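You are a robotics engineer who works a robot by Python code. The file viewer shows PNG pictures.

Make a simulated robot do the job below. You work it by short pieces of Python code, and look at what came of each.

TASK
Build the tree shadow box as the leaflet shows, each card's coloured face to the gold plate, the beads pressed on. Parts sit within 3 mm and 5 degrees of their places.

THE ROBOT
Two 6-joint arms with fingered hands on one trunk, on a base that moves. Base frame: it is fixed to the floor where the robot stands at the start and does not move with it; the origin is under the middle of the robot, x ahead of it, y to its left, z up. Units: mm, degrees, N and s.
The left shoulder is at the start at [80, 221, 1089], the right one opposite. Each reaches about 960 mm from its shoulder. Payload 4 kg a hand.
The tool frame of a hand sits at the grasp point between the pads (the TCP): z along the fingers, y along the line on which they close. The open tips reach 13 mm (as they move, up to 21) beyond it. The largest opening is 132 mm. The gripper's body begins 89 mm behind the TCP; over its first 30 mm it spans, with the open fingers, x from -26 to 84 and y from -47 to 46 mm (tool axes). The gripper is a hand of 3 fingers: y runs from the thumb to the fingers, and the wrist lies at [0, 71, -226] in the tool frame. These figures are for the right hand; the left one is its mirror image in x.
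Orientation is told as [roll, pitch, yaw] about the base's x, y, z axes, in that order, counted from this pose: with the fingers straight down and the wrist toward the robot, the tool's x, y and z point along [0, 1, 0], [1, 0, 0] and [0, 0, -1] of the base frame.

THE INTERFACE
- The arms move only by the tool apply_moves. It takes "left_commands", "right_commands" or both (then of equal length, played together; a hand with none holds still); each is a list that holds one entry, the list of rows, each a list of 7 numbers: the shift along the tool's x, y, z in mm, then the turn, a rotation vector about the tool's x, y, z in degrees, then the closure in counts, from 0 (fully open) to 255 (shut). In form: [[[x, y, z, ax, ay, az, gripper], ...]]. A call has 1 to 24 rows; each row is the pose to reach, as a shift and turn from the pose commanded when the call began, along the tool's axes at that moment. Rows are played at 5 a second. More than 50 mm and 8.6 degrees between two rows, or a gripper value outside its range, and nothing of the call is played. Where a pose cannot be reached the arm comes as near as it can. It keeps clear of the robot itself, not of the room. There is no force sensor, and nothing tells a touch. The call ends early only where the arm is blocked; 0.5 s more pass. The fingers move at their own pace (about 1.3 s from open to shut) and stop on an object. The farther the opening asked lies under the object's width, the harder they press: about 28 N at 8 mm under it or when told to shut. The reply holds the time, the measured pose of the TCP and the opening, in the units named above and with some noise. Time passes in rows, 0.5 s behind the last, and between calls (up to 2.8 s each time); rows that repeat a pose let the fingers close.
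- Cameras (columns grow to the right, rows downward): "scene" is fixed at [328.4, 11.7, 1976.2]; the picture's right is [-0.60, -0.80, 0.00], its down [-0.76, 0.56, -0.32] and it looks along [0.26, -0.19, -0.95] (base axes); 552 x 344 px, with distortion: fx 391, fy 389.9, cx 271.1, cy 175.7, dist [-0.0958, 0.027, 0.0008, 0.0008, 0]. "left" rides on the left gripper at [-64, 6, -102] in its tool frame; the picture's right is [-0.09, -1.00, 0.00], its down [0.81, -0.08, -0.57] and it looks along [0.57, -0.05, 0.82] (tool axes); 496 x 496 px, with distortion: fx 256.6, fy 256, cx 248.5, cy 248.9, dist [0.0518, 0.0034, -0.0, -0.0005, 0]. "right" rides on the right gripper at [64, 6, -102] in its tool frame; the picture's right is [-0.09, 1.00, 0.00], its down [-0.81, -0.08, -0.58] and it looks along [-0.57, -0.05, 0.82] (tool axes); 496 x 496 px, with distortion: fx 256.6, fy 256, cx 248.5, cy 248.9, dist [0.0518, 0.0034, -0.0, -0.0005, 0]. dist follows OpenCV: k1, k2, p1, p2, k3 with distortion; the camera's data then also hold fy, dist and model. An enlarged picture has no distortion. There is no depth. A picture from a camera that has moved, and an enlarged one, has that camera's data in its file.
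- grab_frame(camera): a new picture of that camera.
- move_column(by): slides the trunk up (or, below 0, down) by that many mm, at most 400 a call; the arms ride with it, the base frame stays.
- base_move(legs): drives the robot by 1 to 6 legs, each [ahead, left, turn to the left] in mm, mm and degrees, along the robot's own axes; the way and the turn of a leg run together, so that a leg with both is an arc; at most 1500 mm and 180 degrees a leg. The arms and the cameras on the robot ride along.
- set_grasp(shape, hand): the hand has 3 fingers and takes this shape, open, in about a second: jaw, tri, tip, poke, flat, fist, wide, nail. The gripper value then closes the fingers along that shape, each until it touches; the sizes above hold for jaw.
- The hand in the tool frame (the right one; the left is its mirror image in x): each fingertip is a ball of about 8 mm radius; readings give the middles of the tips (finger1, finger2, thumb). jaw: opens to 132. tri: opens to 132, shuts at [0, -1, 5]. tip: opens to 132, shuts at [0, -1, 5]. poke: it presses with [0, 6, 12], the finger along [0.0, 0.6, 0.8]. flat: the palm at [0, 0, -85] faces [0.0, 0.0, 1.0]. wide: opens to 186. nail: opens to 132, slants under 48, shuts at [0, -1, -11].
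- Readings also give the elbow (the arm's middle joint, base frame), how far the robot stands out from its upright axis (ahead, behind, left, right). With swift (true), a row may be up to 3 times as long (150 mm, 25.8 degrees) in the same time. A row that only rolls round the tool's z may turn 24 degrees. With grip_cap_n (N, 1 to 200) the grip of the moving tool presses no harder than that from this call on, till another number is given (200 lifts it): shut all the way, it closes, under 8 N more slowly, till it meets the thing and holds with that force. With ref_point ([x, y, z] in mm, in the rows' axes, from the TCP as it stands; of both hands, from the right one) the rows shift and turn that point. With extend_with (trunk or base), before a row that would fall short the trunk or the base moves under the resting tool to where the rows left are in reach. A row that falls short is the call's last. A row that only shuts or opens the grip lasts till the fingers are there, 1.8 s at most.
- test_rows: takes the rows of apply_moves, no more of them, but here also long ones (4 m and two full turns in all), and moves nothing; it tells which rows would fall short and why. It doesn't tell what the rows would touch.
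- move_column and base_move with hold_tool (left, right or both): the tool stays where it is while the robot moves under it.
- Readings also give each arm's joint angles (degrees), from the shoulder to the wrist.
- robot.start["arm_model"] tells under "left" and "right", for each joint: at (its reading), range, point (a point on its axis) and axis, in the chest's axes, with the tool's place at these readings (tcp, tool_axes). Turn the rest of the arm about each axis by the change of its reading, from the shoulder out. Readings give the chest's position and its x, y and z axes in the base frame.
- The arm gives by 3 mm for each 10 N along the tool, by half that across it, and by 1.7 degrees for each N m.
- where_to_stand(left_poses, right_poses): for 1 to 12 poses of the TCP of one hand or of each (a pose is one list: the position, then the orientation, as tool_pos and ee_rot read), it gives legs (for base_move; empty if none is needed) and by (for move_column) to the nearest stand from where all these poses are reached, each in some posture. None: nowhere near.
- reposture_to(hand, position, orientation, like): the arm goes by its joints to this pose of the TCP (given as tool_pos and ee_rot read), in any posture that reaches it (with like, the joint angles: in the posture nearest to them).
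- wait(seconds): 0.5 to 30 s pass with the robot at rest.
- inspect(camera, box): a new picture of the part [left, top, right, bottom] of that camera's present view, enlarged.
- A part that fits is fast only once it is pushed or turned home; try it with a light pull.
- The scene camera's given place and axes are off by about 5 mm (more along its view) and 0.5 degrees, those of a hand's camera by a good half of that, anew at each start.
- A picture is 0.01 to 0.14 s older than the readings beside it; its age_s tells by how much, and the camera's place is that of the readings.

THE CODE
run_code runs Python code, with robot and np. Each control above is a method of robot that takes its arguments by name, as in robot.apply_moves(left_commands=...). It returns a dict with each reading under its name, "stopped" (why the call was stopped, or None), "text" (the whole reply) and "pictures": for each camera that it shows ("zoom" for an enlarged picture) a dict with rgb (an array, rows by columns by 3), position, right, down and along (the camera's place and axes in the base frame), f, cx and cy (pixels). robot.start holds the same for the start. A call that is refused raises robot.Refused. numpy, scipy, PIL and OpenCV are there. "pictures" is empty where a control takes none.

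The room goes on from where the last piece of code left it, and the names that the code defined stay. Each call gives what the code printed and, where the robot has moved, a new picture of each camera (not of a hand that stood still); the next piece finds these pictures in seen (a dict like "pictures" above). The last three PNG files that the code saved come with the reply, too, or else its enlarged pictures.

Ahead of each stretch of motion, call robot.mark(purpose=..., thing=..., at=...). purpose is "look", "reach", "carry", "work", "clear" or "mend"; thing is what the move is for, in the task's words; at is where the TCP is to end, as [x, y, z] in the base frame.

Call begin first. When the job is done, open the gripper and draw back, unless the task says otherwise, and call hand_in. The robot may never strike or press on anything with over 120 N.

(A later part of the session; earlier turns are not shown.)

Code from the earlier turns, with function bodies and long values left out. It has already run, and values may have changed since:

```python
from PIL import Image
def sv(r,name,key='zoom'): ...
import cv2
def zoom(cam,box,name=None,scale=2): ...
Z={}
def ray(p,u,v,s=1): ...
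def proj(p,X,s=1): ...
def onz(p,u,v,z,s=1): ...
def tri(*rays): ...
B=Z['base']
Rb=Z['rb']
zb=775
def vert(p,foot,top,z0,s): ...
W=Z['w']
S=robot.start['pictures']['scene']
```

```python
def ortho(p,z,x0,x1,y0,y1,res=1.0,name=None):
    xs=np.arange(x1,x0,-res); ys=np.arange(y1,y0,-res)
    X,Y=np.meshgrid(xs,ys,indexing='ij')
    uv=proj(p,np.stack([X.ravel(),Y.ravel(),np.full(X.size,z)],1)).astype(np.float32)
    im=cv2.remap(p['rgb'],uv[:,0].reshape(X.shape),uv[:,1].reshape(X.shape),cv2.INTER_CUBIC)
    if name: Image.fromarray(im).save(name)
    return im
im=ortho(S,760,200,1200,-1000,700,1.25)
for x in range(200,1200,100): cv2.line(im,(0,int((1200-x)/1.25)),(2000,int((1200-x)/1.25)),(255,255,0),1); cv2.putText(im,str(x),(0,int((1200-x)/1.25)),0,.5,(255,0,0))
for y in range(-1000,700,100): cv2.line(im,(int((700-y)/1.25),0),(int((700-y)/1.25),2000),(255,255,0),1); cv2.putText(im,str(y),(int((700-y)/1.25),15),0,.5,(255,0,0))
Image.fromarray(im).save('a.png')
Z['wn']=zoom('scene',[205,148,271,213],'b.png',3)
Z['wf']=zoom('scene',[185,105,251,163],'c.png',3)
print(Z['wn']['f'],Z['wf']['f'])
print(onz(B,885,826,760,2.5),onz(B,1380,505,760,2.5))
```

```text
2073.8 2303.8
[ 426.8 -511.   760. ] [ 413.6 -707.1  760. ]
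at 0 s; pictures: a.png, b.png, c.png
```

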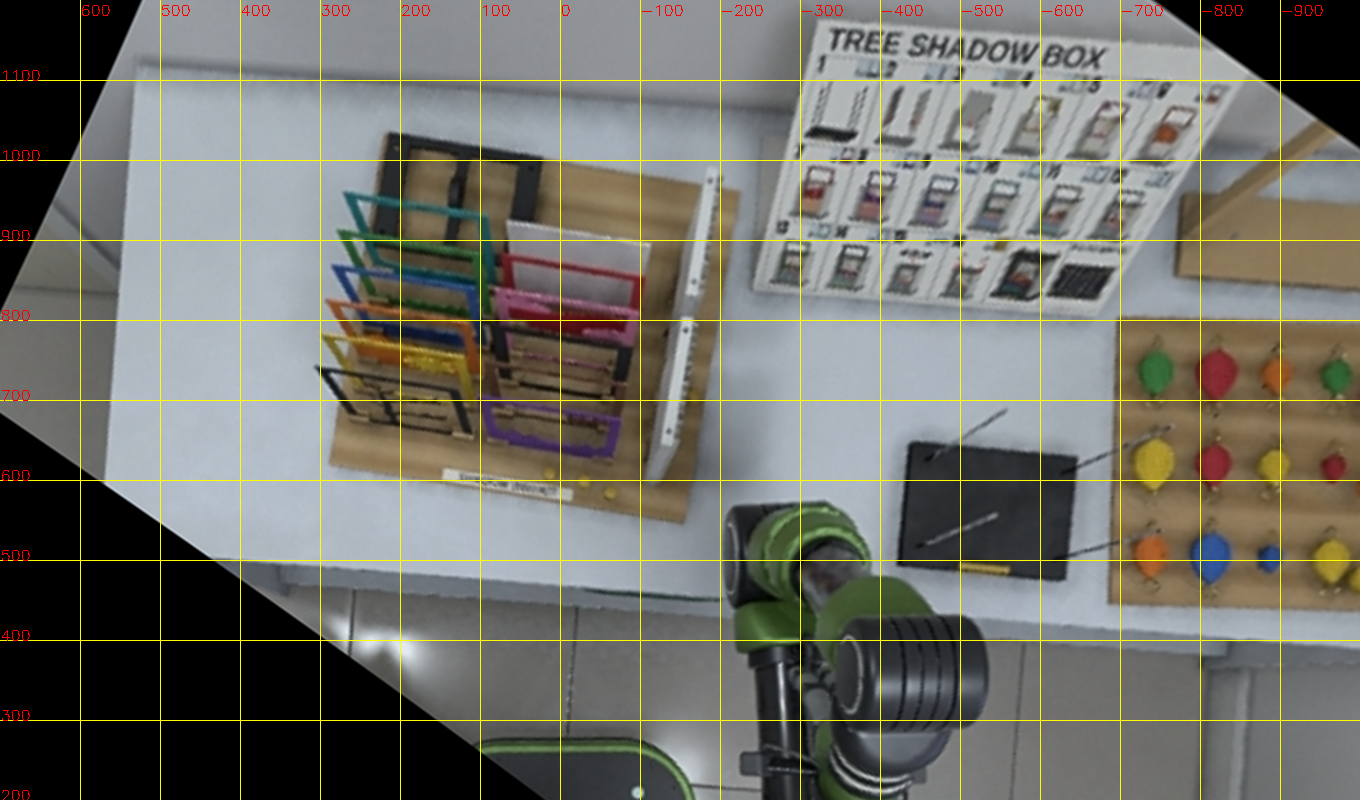

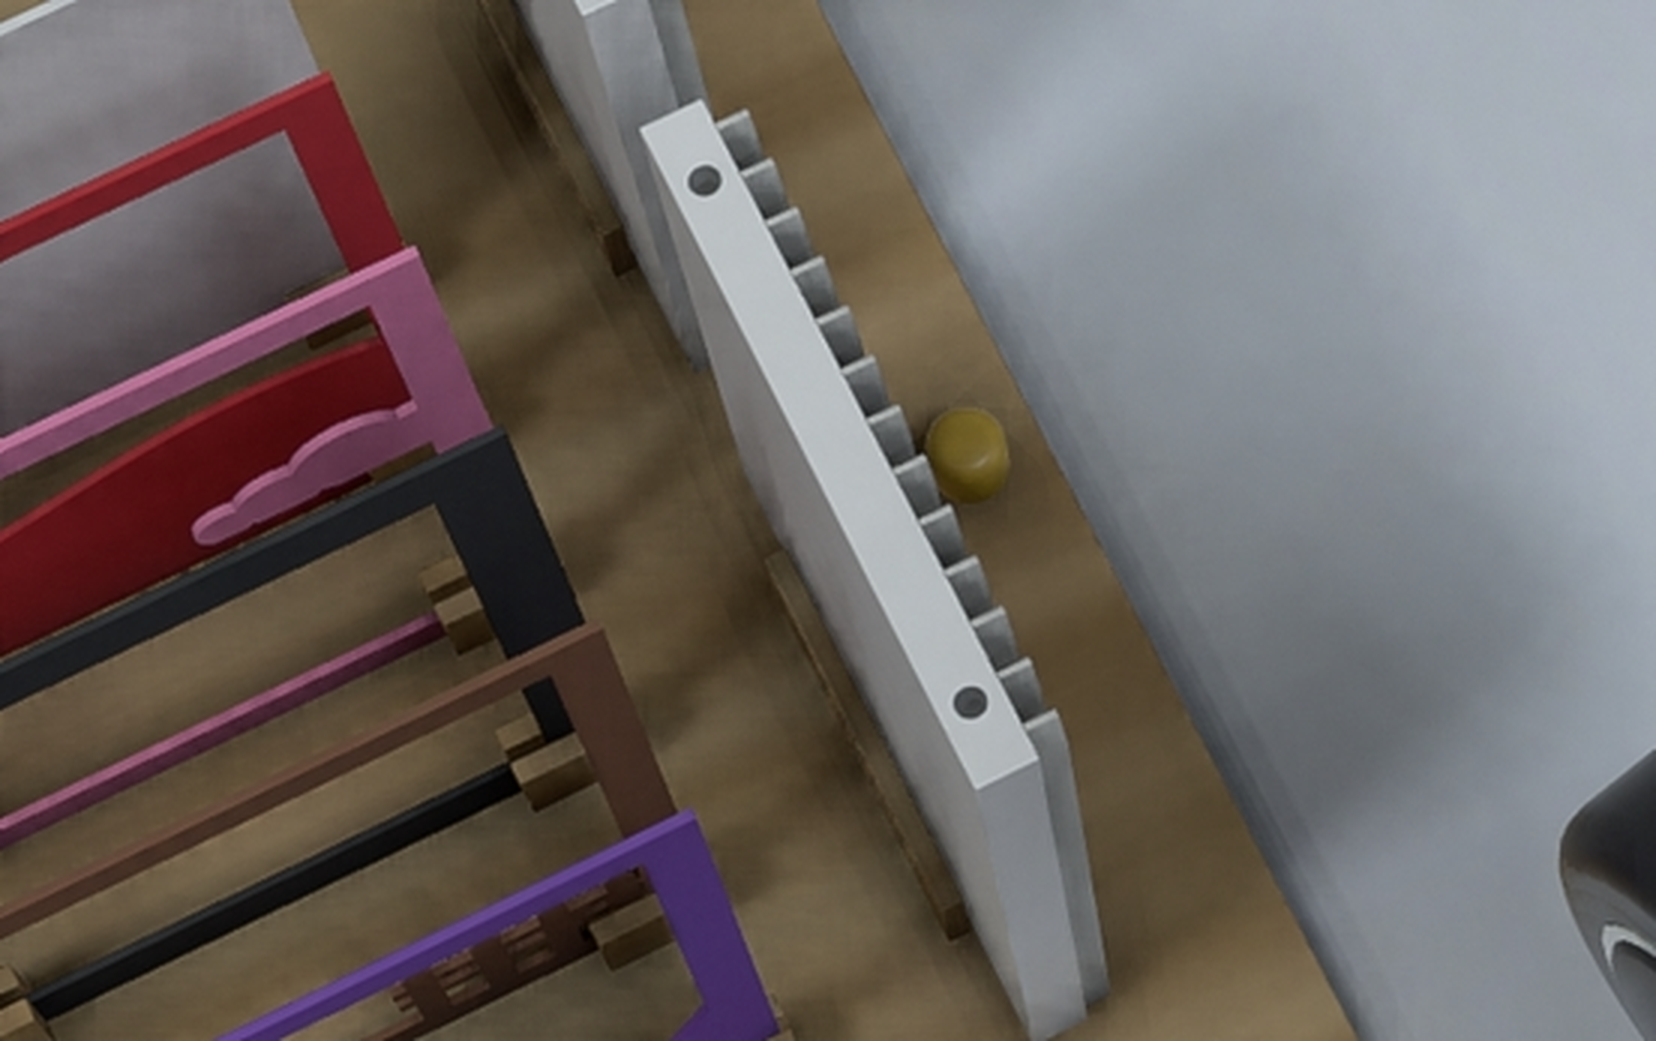

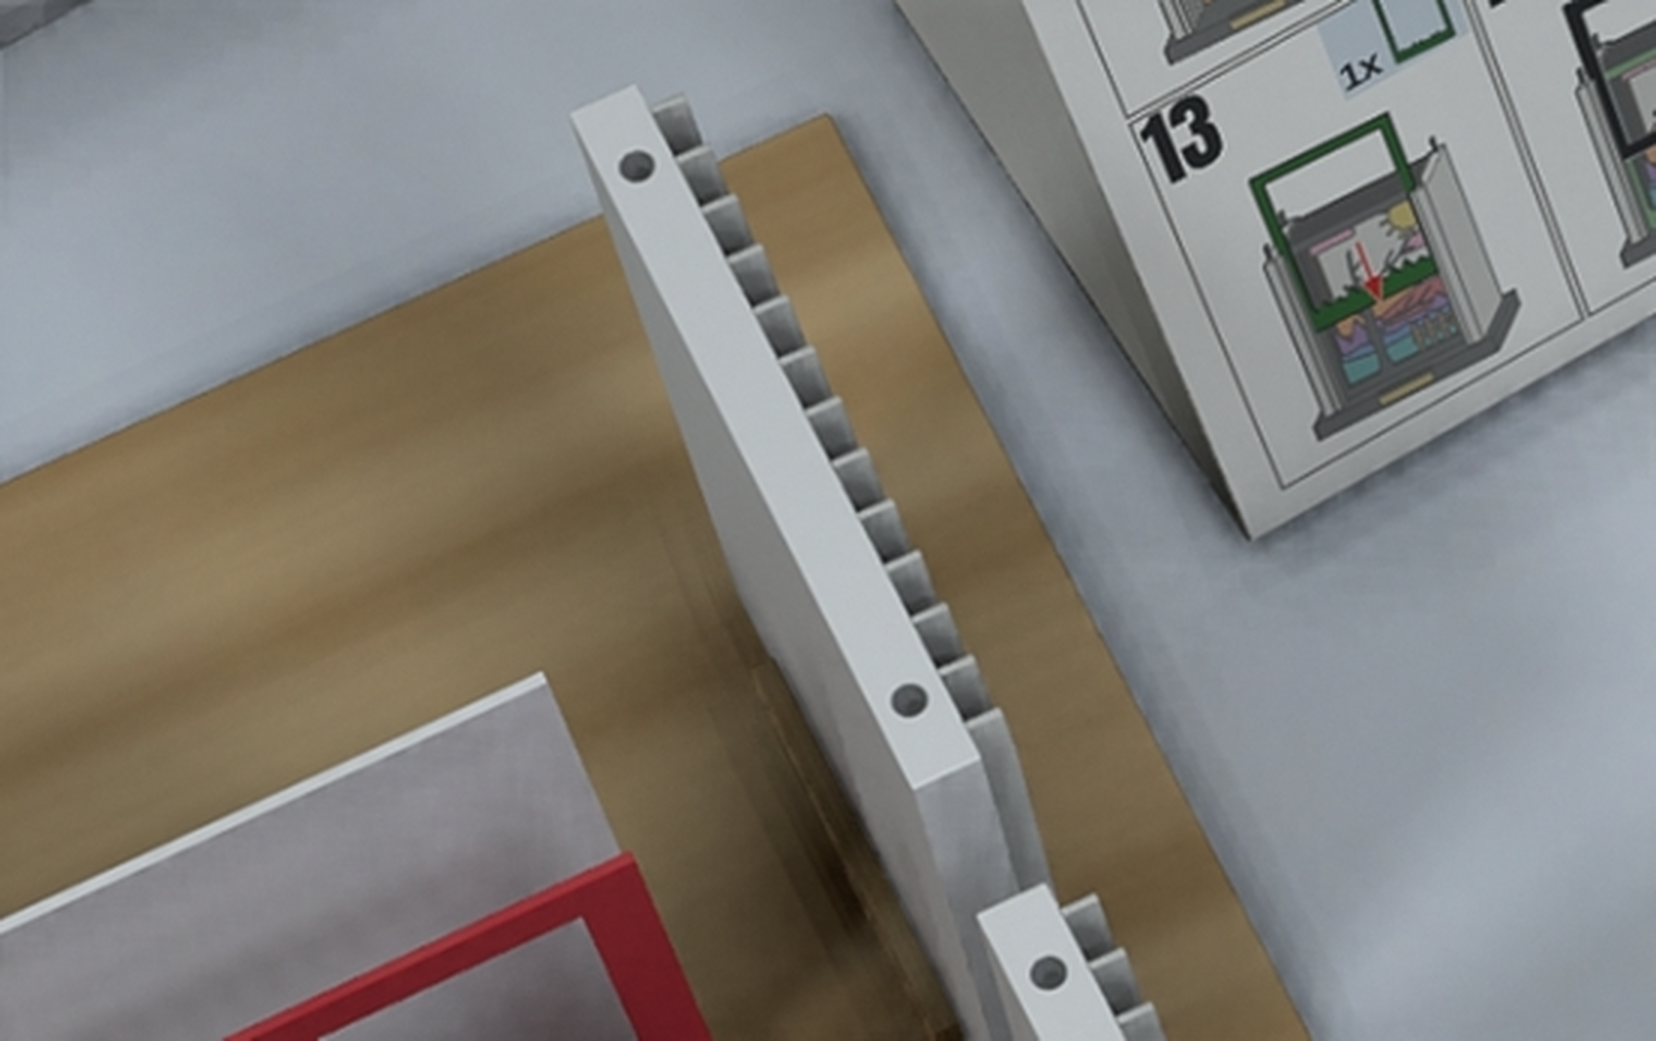

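```python
wn=Z['wn'];wf=Z['wf']
for zt in (950,955,960):
    a=onz(wn,704,180,zt,3);b=onz(wn,970,702,zt,3);c=onz(wf,636,165,zt,3);d=onz(wf,909,700,zt,3)
    print(zt,a,b,np.linalg.norm(a-b).round(2),c,d,np.linalg.norm(c-d).round(2),np.degrees(np.arctan2(*(a-b)[1::-1])).round(2),np.degrees(np.arctan2(*(c-d)[1::-1])).round(2))
zt=955
a=onz(wn,704,180,zt,3);b=onz(wn,970,702,zt,3);m=(a+b)/2;e=(a-b)/np.linalg.norm(a-b);n=np.array([-e[1],e[0],0])
for q in [(641,128),(702,99),(1037,760),(976,788),(748,111),(772,160),(797,208),(822,257),(848,307),(873,356),(899,406),(925,456),(951,506),(977,557),(1003,607),(1030,658),(1057,710),(688,180),(720,180)]:
    P=onz(wn,*q,zt,3)-m; print(q,round(P@e,1),round(P@n,1))
Z['c1']=zoom('scene',[88,160,180,217],'a.png',3)
Z['c2']=zoom('scene',[98,208,190,265],'b.png',3)
Z['c3']=zoom('scene',[145,138,237,195],'c.png',3)
```

```text
950 [ 714.1 -130.3  950. ] [ 607.9 -112.5  950. ] 107.63 [ 872.4 -156.8  950. ] [ 766. -139.  950.] 107.86 -9.52 -9.49
955 [ 712.2 -129.6  955. ] [ 606.6 -111.9  955. ] 107.1 [ 869.8 -156.   955. ] [ 763.9 -138.3  955. ] 107.33 -9.52 -9.49
960 [ 710.3 -128.9  960. ] [ 605.2 -111.3  960. ] 106.58 [ 867.1 -155.1  960. ] [ 761.8 -137.5  960. ] 106.81 -9.52 -9.49
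(641, 128) 67.5 5.7
(702, 99) 67.6 -6.2
(1037, 760) -68.0 -5.7
(976, 788) -67.7 5.7
(748, 111) 61.8 -12.4
(772, 160) 51.5 -12.3
(797, 208) 41.4 -12.3
(822, 257) 31.1 -12.3
(848, 307) 20.7 -12.3
(873, 356) 10.5 -12.3
(899, 406) 0.1 -12.3
(925, 456) -10.1 -12.4
(951, 506) -20.4 -12.4
(977, 557) -30.7 -12.4
(1003, 607) -40.9 -12.5
(1030, 658) -51.2 -12.6
(1057, 710) -61.6 -12.6
(688, 180) 54.8 2.5
(720, 180) 52.3 -2.5
at 0 s; pictures: a.png, b.png, c.png
```

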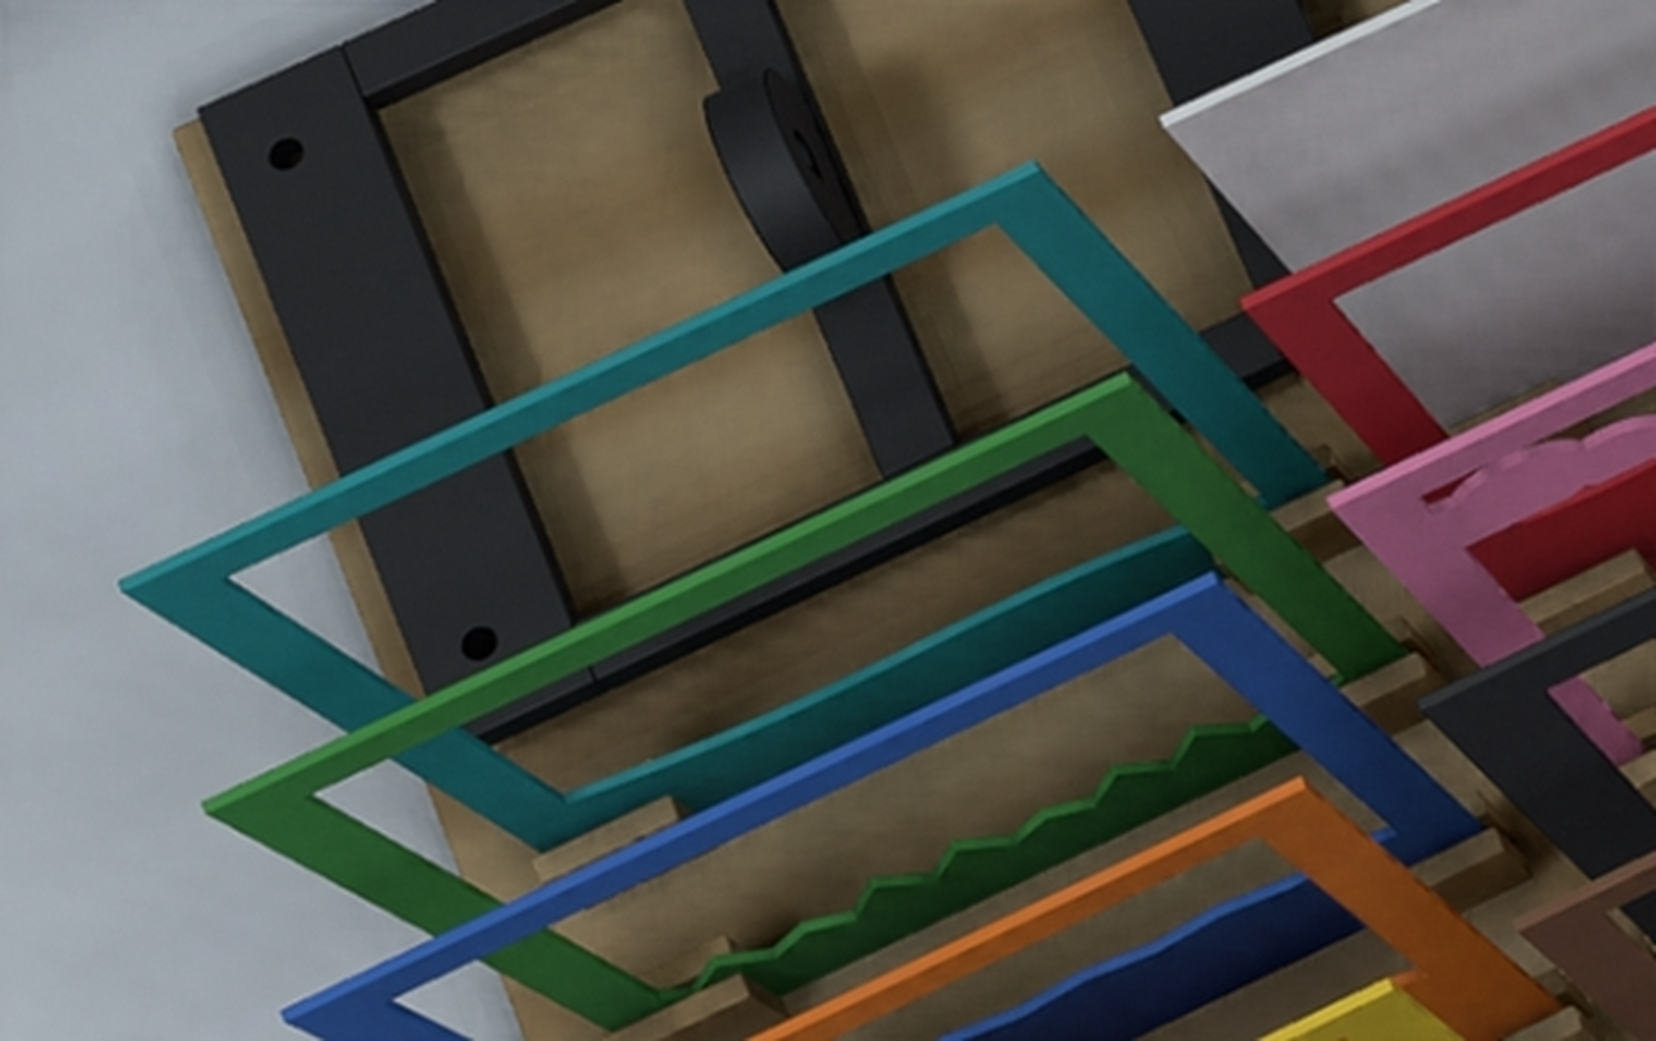

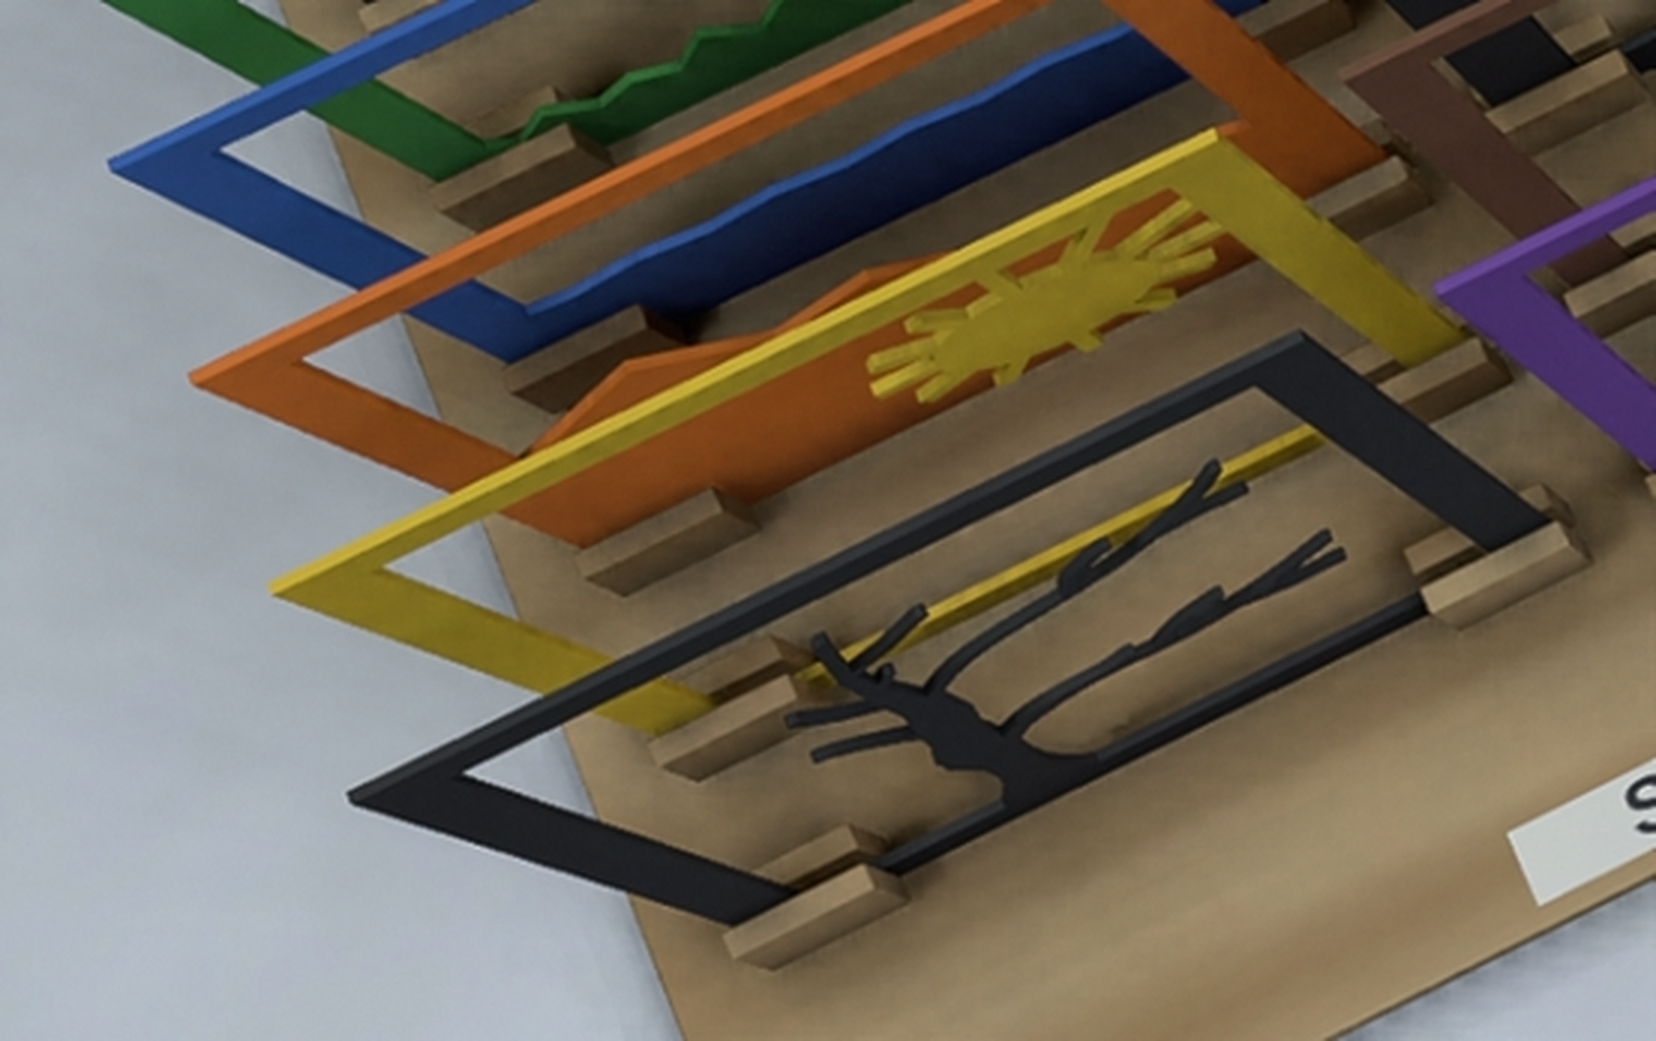

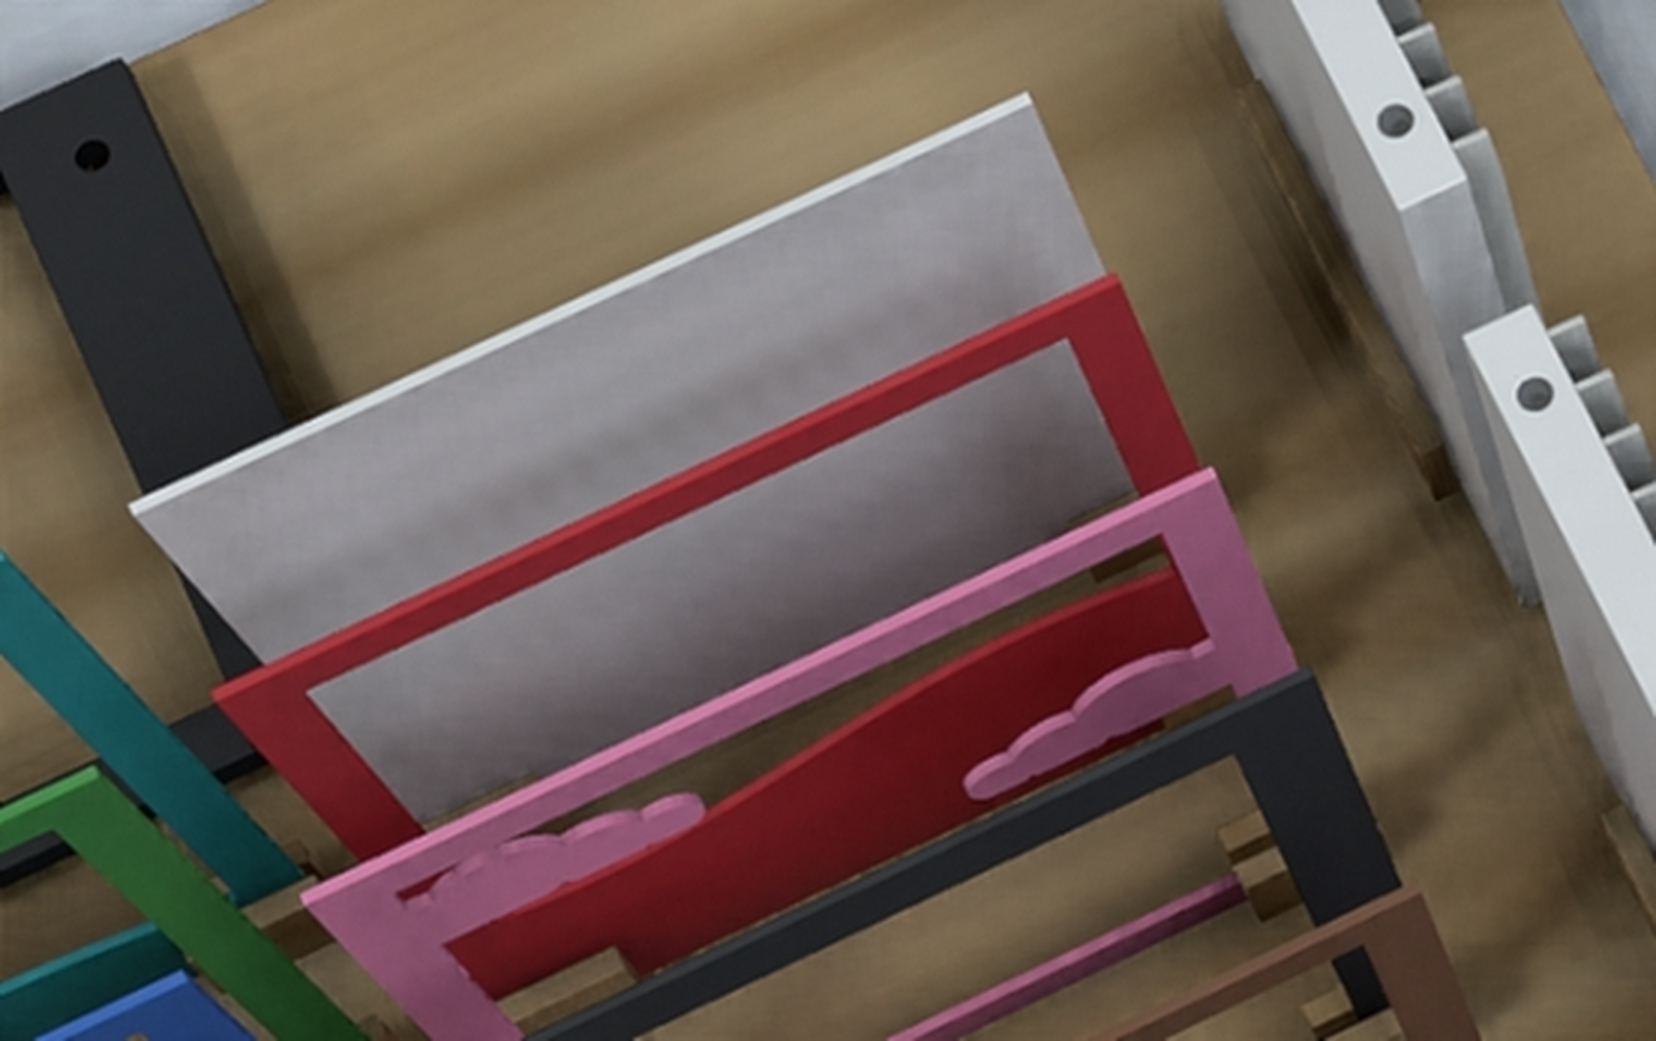

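```python
Z['c4']=zoom('scene',[155,172,247,229],'a.png',3)
Z['c5']=zoom('scene',[165,200,257,257],'b.png',3)
Z['lid']=zoom('scene',[90,135,182,192],'c.png',3)
```

```text
at 0 s; pictures: a.png, b.png, c.png
```

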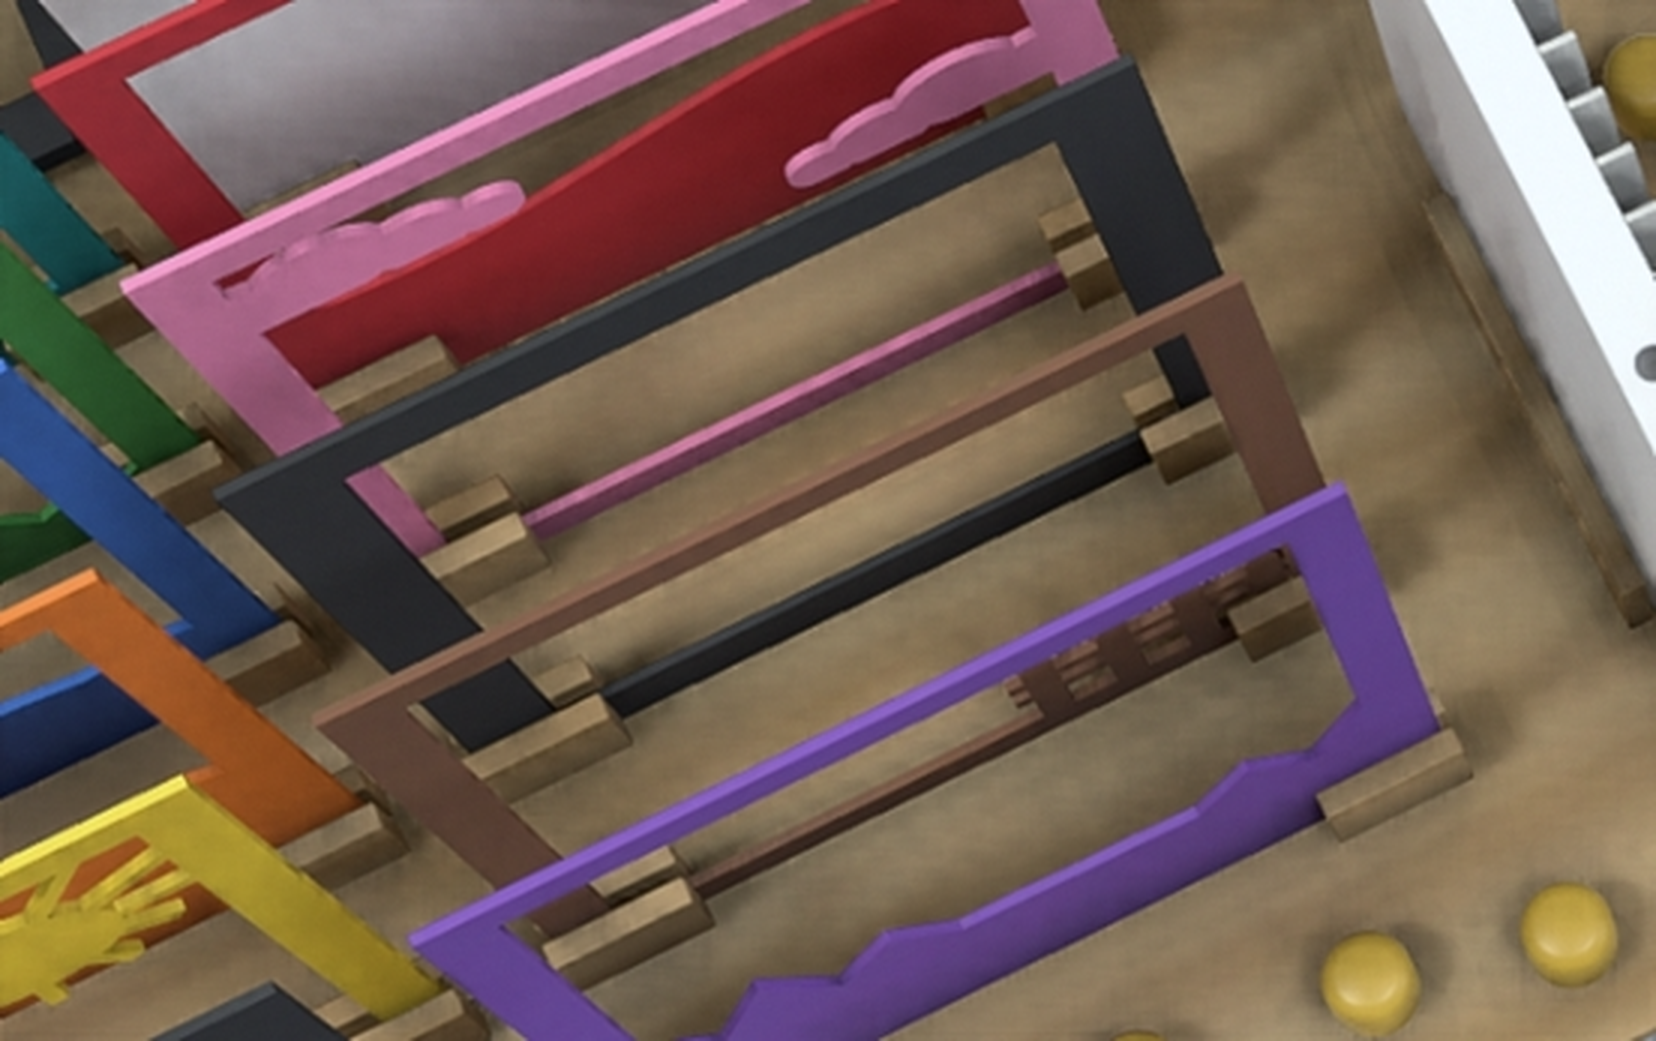

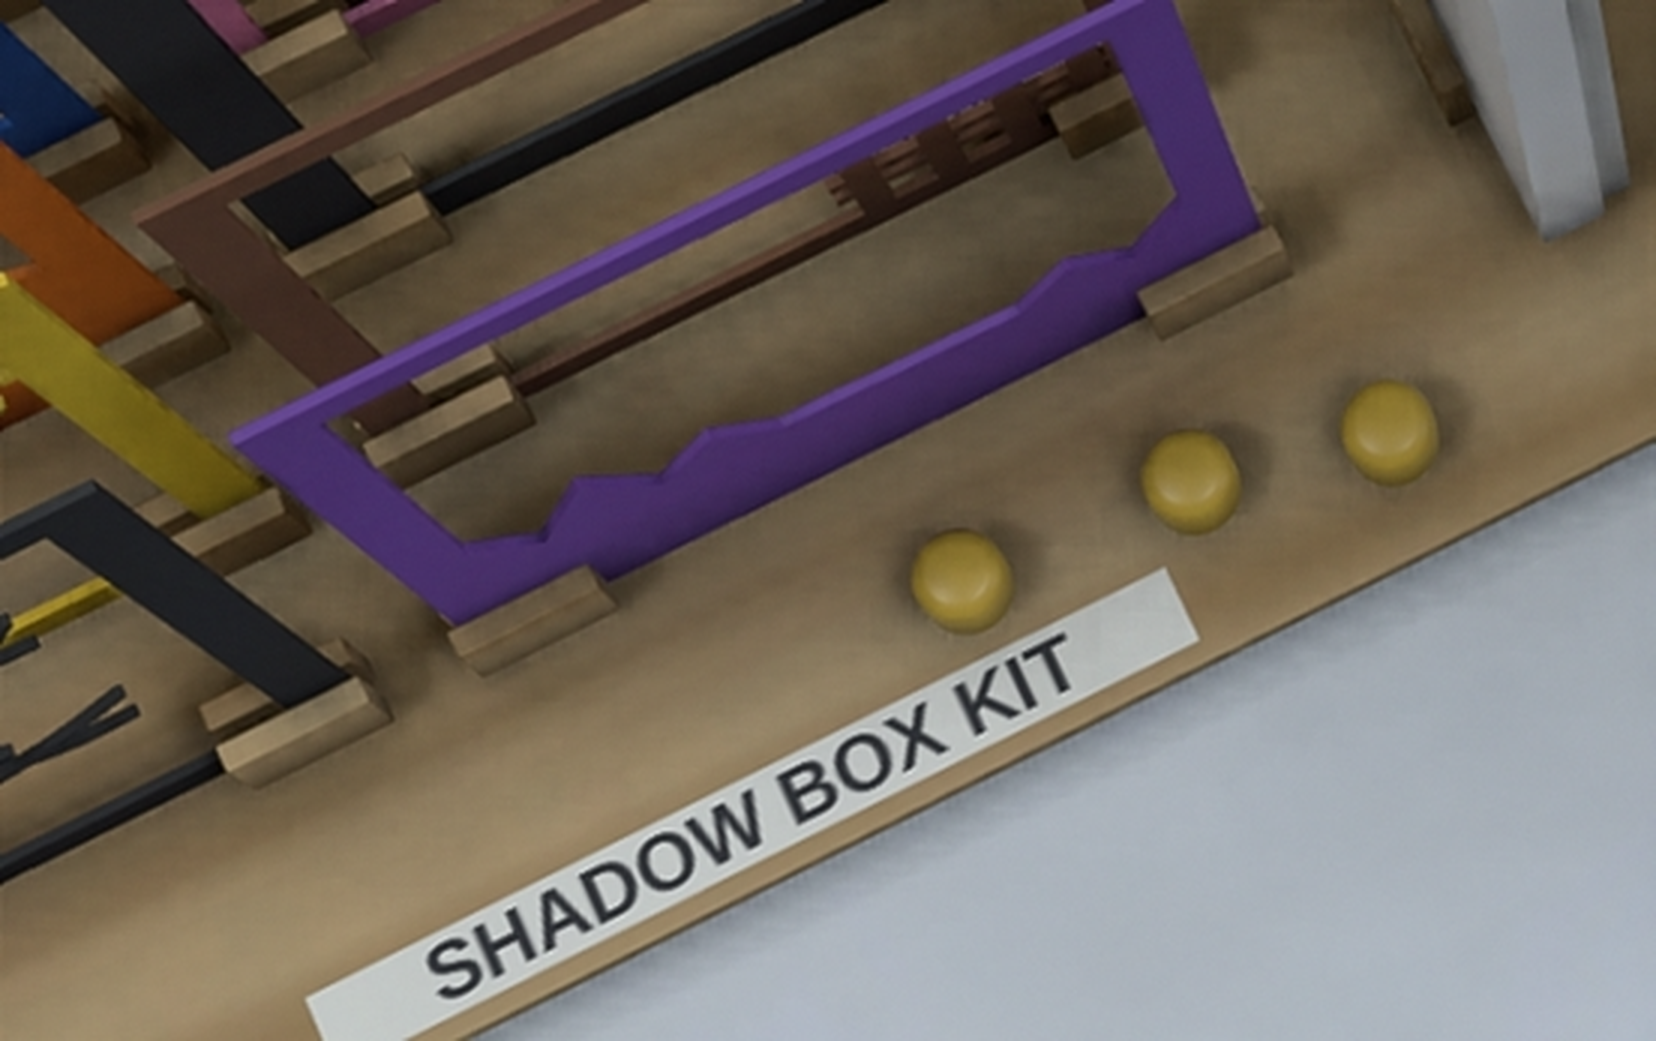

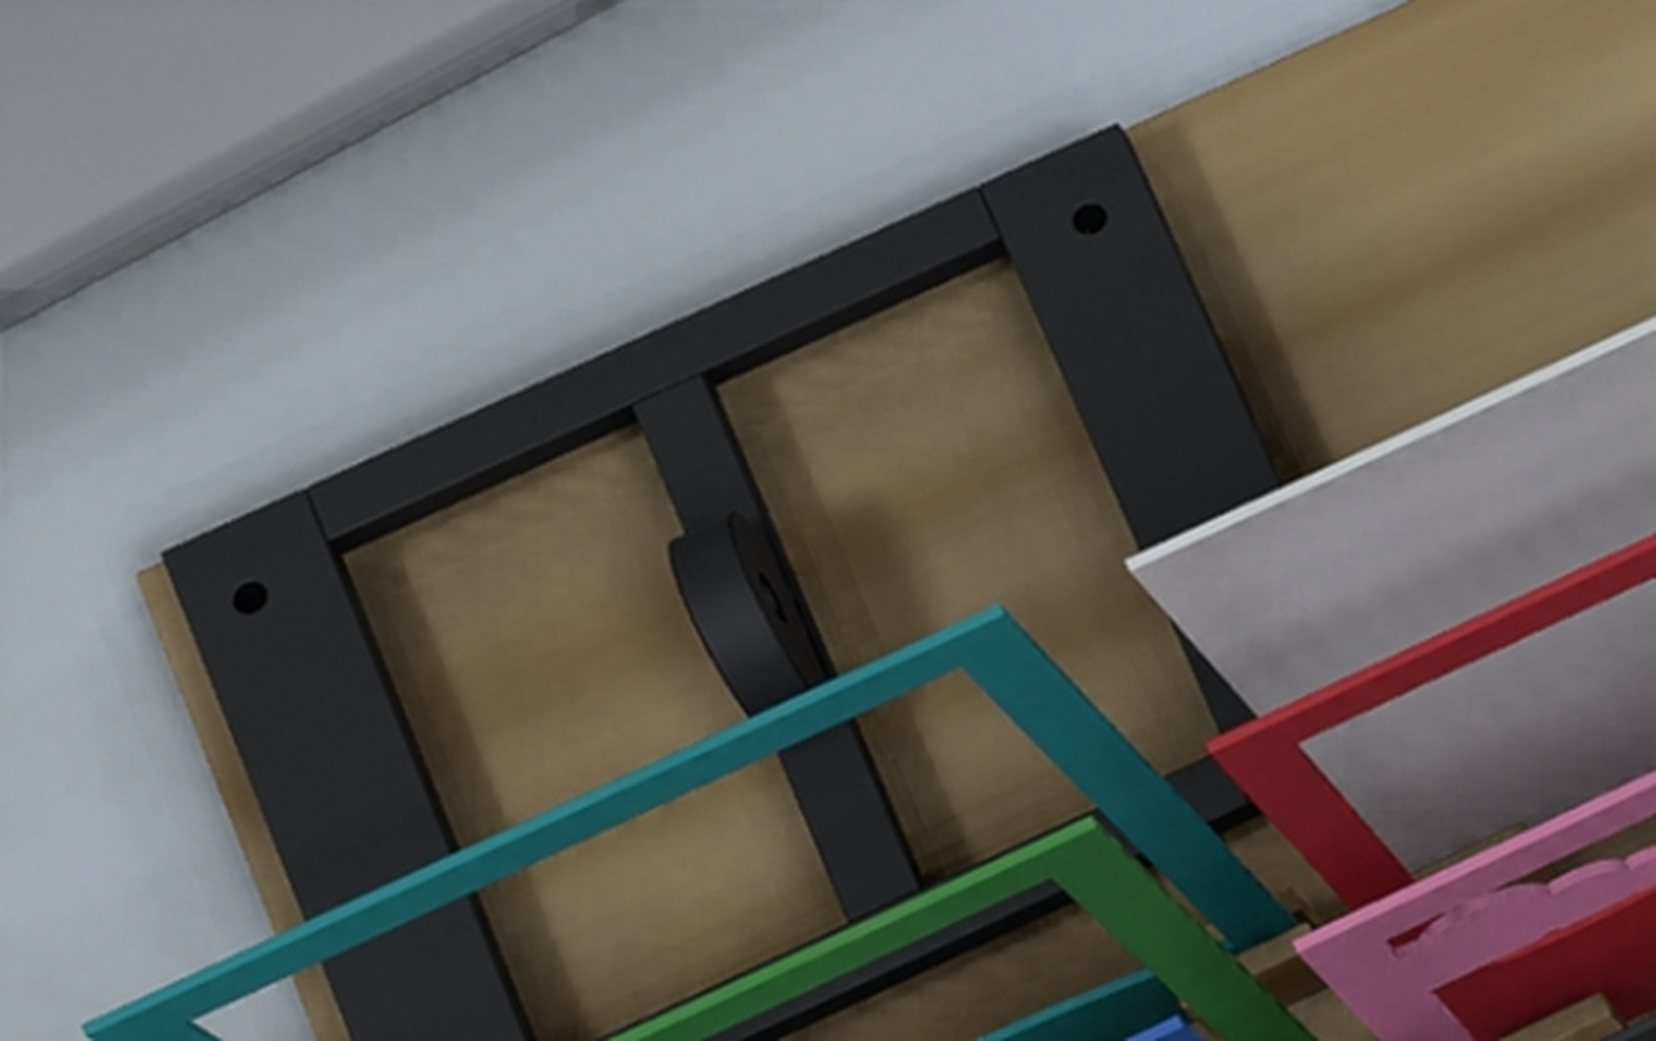

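```python
# top edge mid-thickness ends (left,right)
CT={'teal':(('c1',121,586),('c1',1036,165)),'green':(('c1',204,807),('c1',1129,374)),'blue':(('c1',283,1018),('c1',1215,576)),
'orange':(('c2',191,379),('c1',1303,780)),'yellow':(('c2',271,590),('c2',1217,133)),'tree':(('c2',349,797),('c2',1303,335)),
'white':(('c3',132,509),('c3',1029,97)),'red':(('c3',214,696),('c3',1115,277)),'pink':(('c3',304,899),('c3',1213,471)),
'frame':(('c4',216,494),('c4',1133,60)),'brown':(('c4',314,720),('c4',1241,279)),'purple':(('c4',412,938),('c4',1342,486))}
print(vert(Z['c5'],(1262,240),(1165,-10),780,3))
ky=np.radians(-9.51); ke=np.array([np.cos(ky),np.sin(ky),0]); kn=np.array([-ke[1],ke[0],0])
C0={}
for k,(l,r) in CT.items():
    L=onz(Z[l[0]],l[1],l[2],952,3);R=onz(Z[r[0]],r[1],r[2],952,3); d=L-R; m=(L+R)/2; C0[k]=m
    print(k,m,np.linalg.norm(d).round(1),np.degrees(np.arctan2(-d[0],d[1])).round(2),round(m@ke,1),round(m@kn,1))
# bar width
p=Z['c3']; 
def onplane(p,u,v,P0,n,s):
    o,d=ray(p,u,v,s); return o+d*((P0-o)@n)/(d@n)
P0=C0['red']-ke*1
for q in [(1117,282),(1068,338),(308,692),(215,701)]: P=onplane(p,*q,P0,ke,3); print(q,round((P-P0)@kn,1),P[2].round(1))
p=Z['c2'];P0=C0['tree']-ke*1
for q in [(349,803),(463,773),(1305,340),(1256,387),(900,876),(1422,614),(735,922)]: P=onplane(p,*q,P0,ke,3); print(q,round((P-P0)@kn,1),P[2].round(1))
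for z in (768,772): 
    h=[onz(Z['lid'],250,597,z,3),onz(Z['lid'],1090,218,z,3),onz(Z['c1'],479,643,z,3)]
    print(h,np.linalg.norm(h[0]-h[1]),np.linalg.norm(h[0]-h[2]),(h[1]+h[2])/2)
for q in [(962,580),(1191,481),(1390,431)]: print(onz(Z['c5'],*q,773,3))
print(np.linalg.norm(onz(Z['c5'],1141,481,773,3)-onz(Z['c5'],1241,481,773,3)))
```

```text
(array([619.8, -62.8, 780. ]), array([619.8, -62.8, 948. ]), [0.03, 0.03])
teal [846.6 154.4 952. ] 153.8 -9.29 809.4 292.2
green [807.1 160.9 952. ] 154.3 -9.17 769.4 292.0
blue [770.1 167.2 952. ] 154.2 -9.15 731.9 292.1
orange [733.7 173.1 952. ] 153.9 -9.32 695.0 291.9
yellow [698. 179. 952.] 154.1 -9.28 658.9 291.8
tree [663.5 184.8 952. ] 153.9 -9.5 623.8 291.9
white [816.  -17.8 952. ] 154.2 -9.35 807.7 117.2
red [781.7 -11.9 952. ] 153.8 -9.31 772.9 117.4
pink [745.  -6. 952.] 154.0 -9.3 735.8 117.1
frame [708.2   0.1 952. ] 153.7 -9.47 698.5 117.1
brown [669.    6.7 952. ] 153.9 -9.65 658.7 117.2
purple [632.2  12.8 952. ] 153.4 -9.43 621.4 117.1
(1117, 282) -76.8 952.8
(1068, 338) -66.2 940.8
(308, 692) 65.0 939.8
(215, 701) 77.1 951.8
(349, 803) 77.1 952.5
(463, 773) 63.8 940.3
(1305, 340) -77.0 952.5
(1256, 387) -65.8 941.1
(900, 876) 51.4 760.3
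(1422, 614) -49.3 763.7
(735, 922) 74.6 783.1
[array([1011.7,  203.7,  768. ]), array([984.1,  35.6, 768. ]), array([905. , 221.6, 768. ])] 170.32680848769 108.17843800958217 [944.6 128.6 768. ]
[array([1009.5,  203.1,  772. ]), array([981.9,  35.6, 772. ]), array([903.1, 220.9, 772. ])] 169.76290579446803 107.82029055714192 [942.5 128.2 772. ]
[602.9  13.4 773. ]
[593.5 -28.6 773. ]
[580.  -61.7 773. ]
17.50235851243876
at 0 s; pictures: none, as the robot has not moved
```

```python
from scipy.spatial.transform import Rotation as Ro
from scipy.optimize import least_squares
R0=np.array([[0,1,0],[1,0,0],[0,0,-1.]]).T
def Rrpy(r,p,y): return Ro.from_euler('xyz',[r,p,y],degrees=True).as_matrix()@R0
def rpy(R): return Ro.from_matrix(R@R0.T).as_euler('xyz',degrees=True)
AM=robot.start['arm_model']
def rodr(a,t):
    K=np.array([[0,-a[2],a[1]],[a[2],0,-a[0]],[-a[1],a[0],0]]); return np.eye(3)+np.sin(t)*K+(1-np.cos(t))*K@K
IDX=[0,1,3,4,5,6]
def fk(h,q,full=False):
    m=AM[h]; R=np.eye(3); t=np.zeros(3); pts=[];axs=[]
    for i in IDX:
        a=np.array(m['axis'][i]);a=a/np.linalg.norm(a); p=np.array(m['point'][i])
        pts.append(R@p+t); axs.append(R@a)
        Ri=rodr(a,np.radians(q[i]-m['at'][i])); t=t+R@(p-Ri@p); R=R@Ri
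    P=R@np.array(m['tcp'])+t; T=R@np.array(m['tool_axes']).T
    return (P,T,np.array(pts),np.array(axs)) if full else (P,T)
def ik(h,P,T,q0,it=40):
    q=np.array(q0,float)
    for _ in range(it):
        p,t,pts,axs=fk(h,q,True)
        e=np.r_[P-p,200*Ro.from_matrix(T@t.T).as_rotvec()]
        if np.linalg.norm(e)<.05: return q,0
        J=np.r_[np.cross(axs,p-pts).T,200*axs.T]
        d=np.linalg.solve(J.T@J+25*np.eye(6),J.T@e); d*=min(1,.4/np.abs(d).max())
        q[IDX]+=np.degrees(d)
    return q,np.linalg.norm(e)
for h in AM:
    print(h); P,T,pts,axs=fk(h,np.zeros(7),True); print(P,'\n',T.round(2).tolist(),'\n',pts,'\n',axs.round(2).tolist())
print(np.round(Rrpy(*robot.start['left_ee_rot']).T,3).tolist())
```

```text
left
[ 170.5  220.8 -934.6] 
 [[-0.0, 0.76, 0.64], [1.0, -0.0, 0.0], [0.0, 0.64, -0.76]] 
 [[  77.   219.9  104.1]
 [  77.3  220.     0.5]
 [ 116.2  220.3 -374.4]
 [  78.5  220.4 -484. ]
 [  79.1  220.6 -716.5]
 [  79.2  220.7 -786.6]] 
 [[-0.0, -0.0, 1.0], [-0.0, -1.0, -0.0], [-0.0, -1.0, -0.0], [-0.0, -0.0, 1.0], [0.0, -1.0, -0.0], [-0.0, -0.0, 1.0]]
right
[ 170.5 -221.  -934.8] 
 [[-0.0, 0.76, 0.64], [1.0, -0.0, 0.0], [0.0, 0.64, -0.76]] 
 [[  77.  -221.7  103.8]
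 [  77.3 -221.6    0.2]
 [ 116.2 -221.4 -374.6]
 [  78.4 -221.4 -484.1]
 [  79.1 -221.1 -716.7]
 [  79.3 -221.1 -786.7]] 
 [[0.0, 0.0, -1.0], [0.0, -1.0, -0.0], [0.0, -1.0, -0.0], [0.0, 0.0, -1.0], [0.0, -1.0, -0.0], [0.0, 0.0, -1.0]]
[[-0.061, 0.937, 0.344], [0.941, -0.061, 0.334], [0.334, 0.344, -0.878]]
at 0 s; pictures: none, as the robot has not moved
```

```python
def Rz(d): return rodr([0,0,1],np.radians(d))
def Ry(d): return rodr([0,1,0],np.radians(d))
def Rx(d): return rodr([1,0,0],np.radians(d))
T0=fk('right',np.zeros(7))[1]
U=np.array([38.9,-374.8]);F=np.array([-37.1,-342.1]);lu=np.linalg.norm(U);lf=np.linalg.norm(F)
au=np.degrees(np.arctan2(U[0],-U[1]));af=np.degrees(np.arctan2(F[0],-F[1]))
LIM=np.array(AM['right']['range'])
def aik(h,P,T,st):
    # st=(bx,by,heading,chest z); returns list of (margin,q,elbow)
    s=-1 if h=='right' else 1
    Rb_=Rz(st[2]); P=Rb_.T@(np.array(P)-[st[0],st[1],st[3]]); T=Rb_.T@T
    Wp=P+T@np.array([0,70.6,-225.6])-[77.3,221*s,0]
    r=np.hypot(Wp[0],Wp[1]); D=np.hypot(r,Wp[2])
    c=(D*D-lu*lu-lf*lf)/(2*lu*lf)
    if abs(c)>1: return [(-(D-lu-lf)-20,None,None)]
    g=np.degrees(np.arccos(c)); j4=g+au-af
    aw=np.degrees(np.arctan2(r,-Wp[2])); au2=aw-np.degrees(np.arctan2(lf*np.sin(np.radians(g)),lu+lf*c)); j2=au2-au
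    az=np.degrees(np.arctan2(Wp[1],Wp[0])); j1=s*az
    M=(Rz(az)@Ry(-(j2+j4))).T@T@T0.T
    out=[]
    for sg in (1,-1):
        b=sg*np.arccos(np.clip(M[2,2],-1,1))
        a=np.arctan2(M[1,2]*sg,M[0,2]*sg); cc=np.arctan2(M[2,1]*sg,-M[2,0]*sg)
        q=np.array([j1,j2,0,j4,s*np.degrees(a),-np.degrees(b),s*np.degrees(cc)])
        mg=np.minimum(q-LIM[:,0],LIM[:,1]-q); mg[2]=99; mg[3]=min(mg[3],g-5)
        el=Rb_@(np.array([77.3,221*s,0])+lu*np.array([np.sin(np.radians(au2))*np.cos(np.radians(az)),np.sin(np.radians(au2))*np.sin(np.radians(az)),-np.cos(np.radians(au2))]))+[st[0],st[1],st[3]]
        out.append((mg.min(),q,el))
    return out
print(aik('right',robot.start['right_tool_pos'],Rrpy(*robot.start['right_ee_rot']),(2,0,0,1088)))
box=np.array([558,-530.3,0]); by_=-5.6
def best(h,P,T,st): return max(aik(h,P,T,st),key=lambda x:x[0])
def front(hd): # base extent toward the table (normal yaw -4)
    a=np.radians(hd+4); return 160*abs(np.cos(a))+130*abs(np.sin(a))+100
res=[]
for yo in (0,180):
  for hd in (-40,-20,-4,15,30,45,60):
    bb=None
    for by in range(-400,500,40):
      bx=461+0.067*by-front(hd)-30
      for cz in range(1150,1590,40):
        st=(bx,by,hd,cz); m=99
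        for k in ('teal','white','tree','purple'):
            for z in (942,1160): m=min(m,best('right',[*C0[k][:2],z],Rrpy(0,0,-9.5+yo),st)[0])
        for dx in (-57,57):
            for z in (965,1180): m=min(m,best('right',[box[0]+dx,box[1],z],Rrpy(0,0,by_+yo),st)[0])
        if bb is None or m>bb[0]: bb=(m,st)
    print(yo,hd,round(bb[0],1),np.round(bb[1]))
```

```text
[(np.float64(-14.20362329641165), array([  -2.5,   76.7,    0. ,  128.8,  178.2, -114.1, -178.9]), array([ 452.7, -204.9, 1039.9])), (np.float64(0.8632849861387939), array([ -2.5,  76.7,   0. , 128.8,  -1.8, 114.1,   1.1]), array([ 452.7, -204.9, 1039.9]))]
0 -40 -171.9 [ 144.  280.  -40. 1310.]
0 -20 -81.6 [ 157.  240.  -20. 1270.]
0 -4 -47.5 [ 179.  120.   -4. 1350.]
0 15 -45.8 [ 140.   40.   15. 1390.]
0 30 -44.9 [ 123.  -40.   30. 1390.]
0 45 -42.6 [ 117. -160.   45. 1350.]
0 60 -39.2 [ 133. -160.   60. 1510.]
180 -40 -41.6 [ 141.  240.  -40. 1270.]
180 -20 1.6 [ 155.  200.  -20. 1430.]
180 -4 9.5 [ 179.  120.   -4. 1550.]
180 15 8.2 [ 143.   80.   15. 1550.]
180 30 5.0 [ 126.    0.   30. 1550.]
180 45 -6.6 [ 117. -160.   45. 1510.]
180 60 -22.3 [ 125. -280.   60. 1430.]
at 0 s; pictures: none, as the robot has not moved
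```

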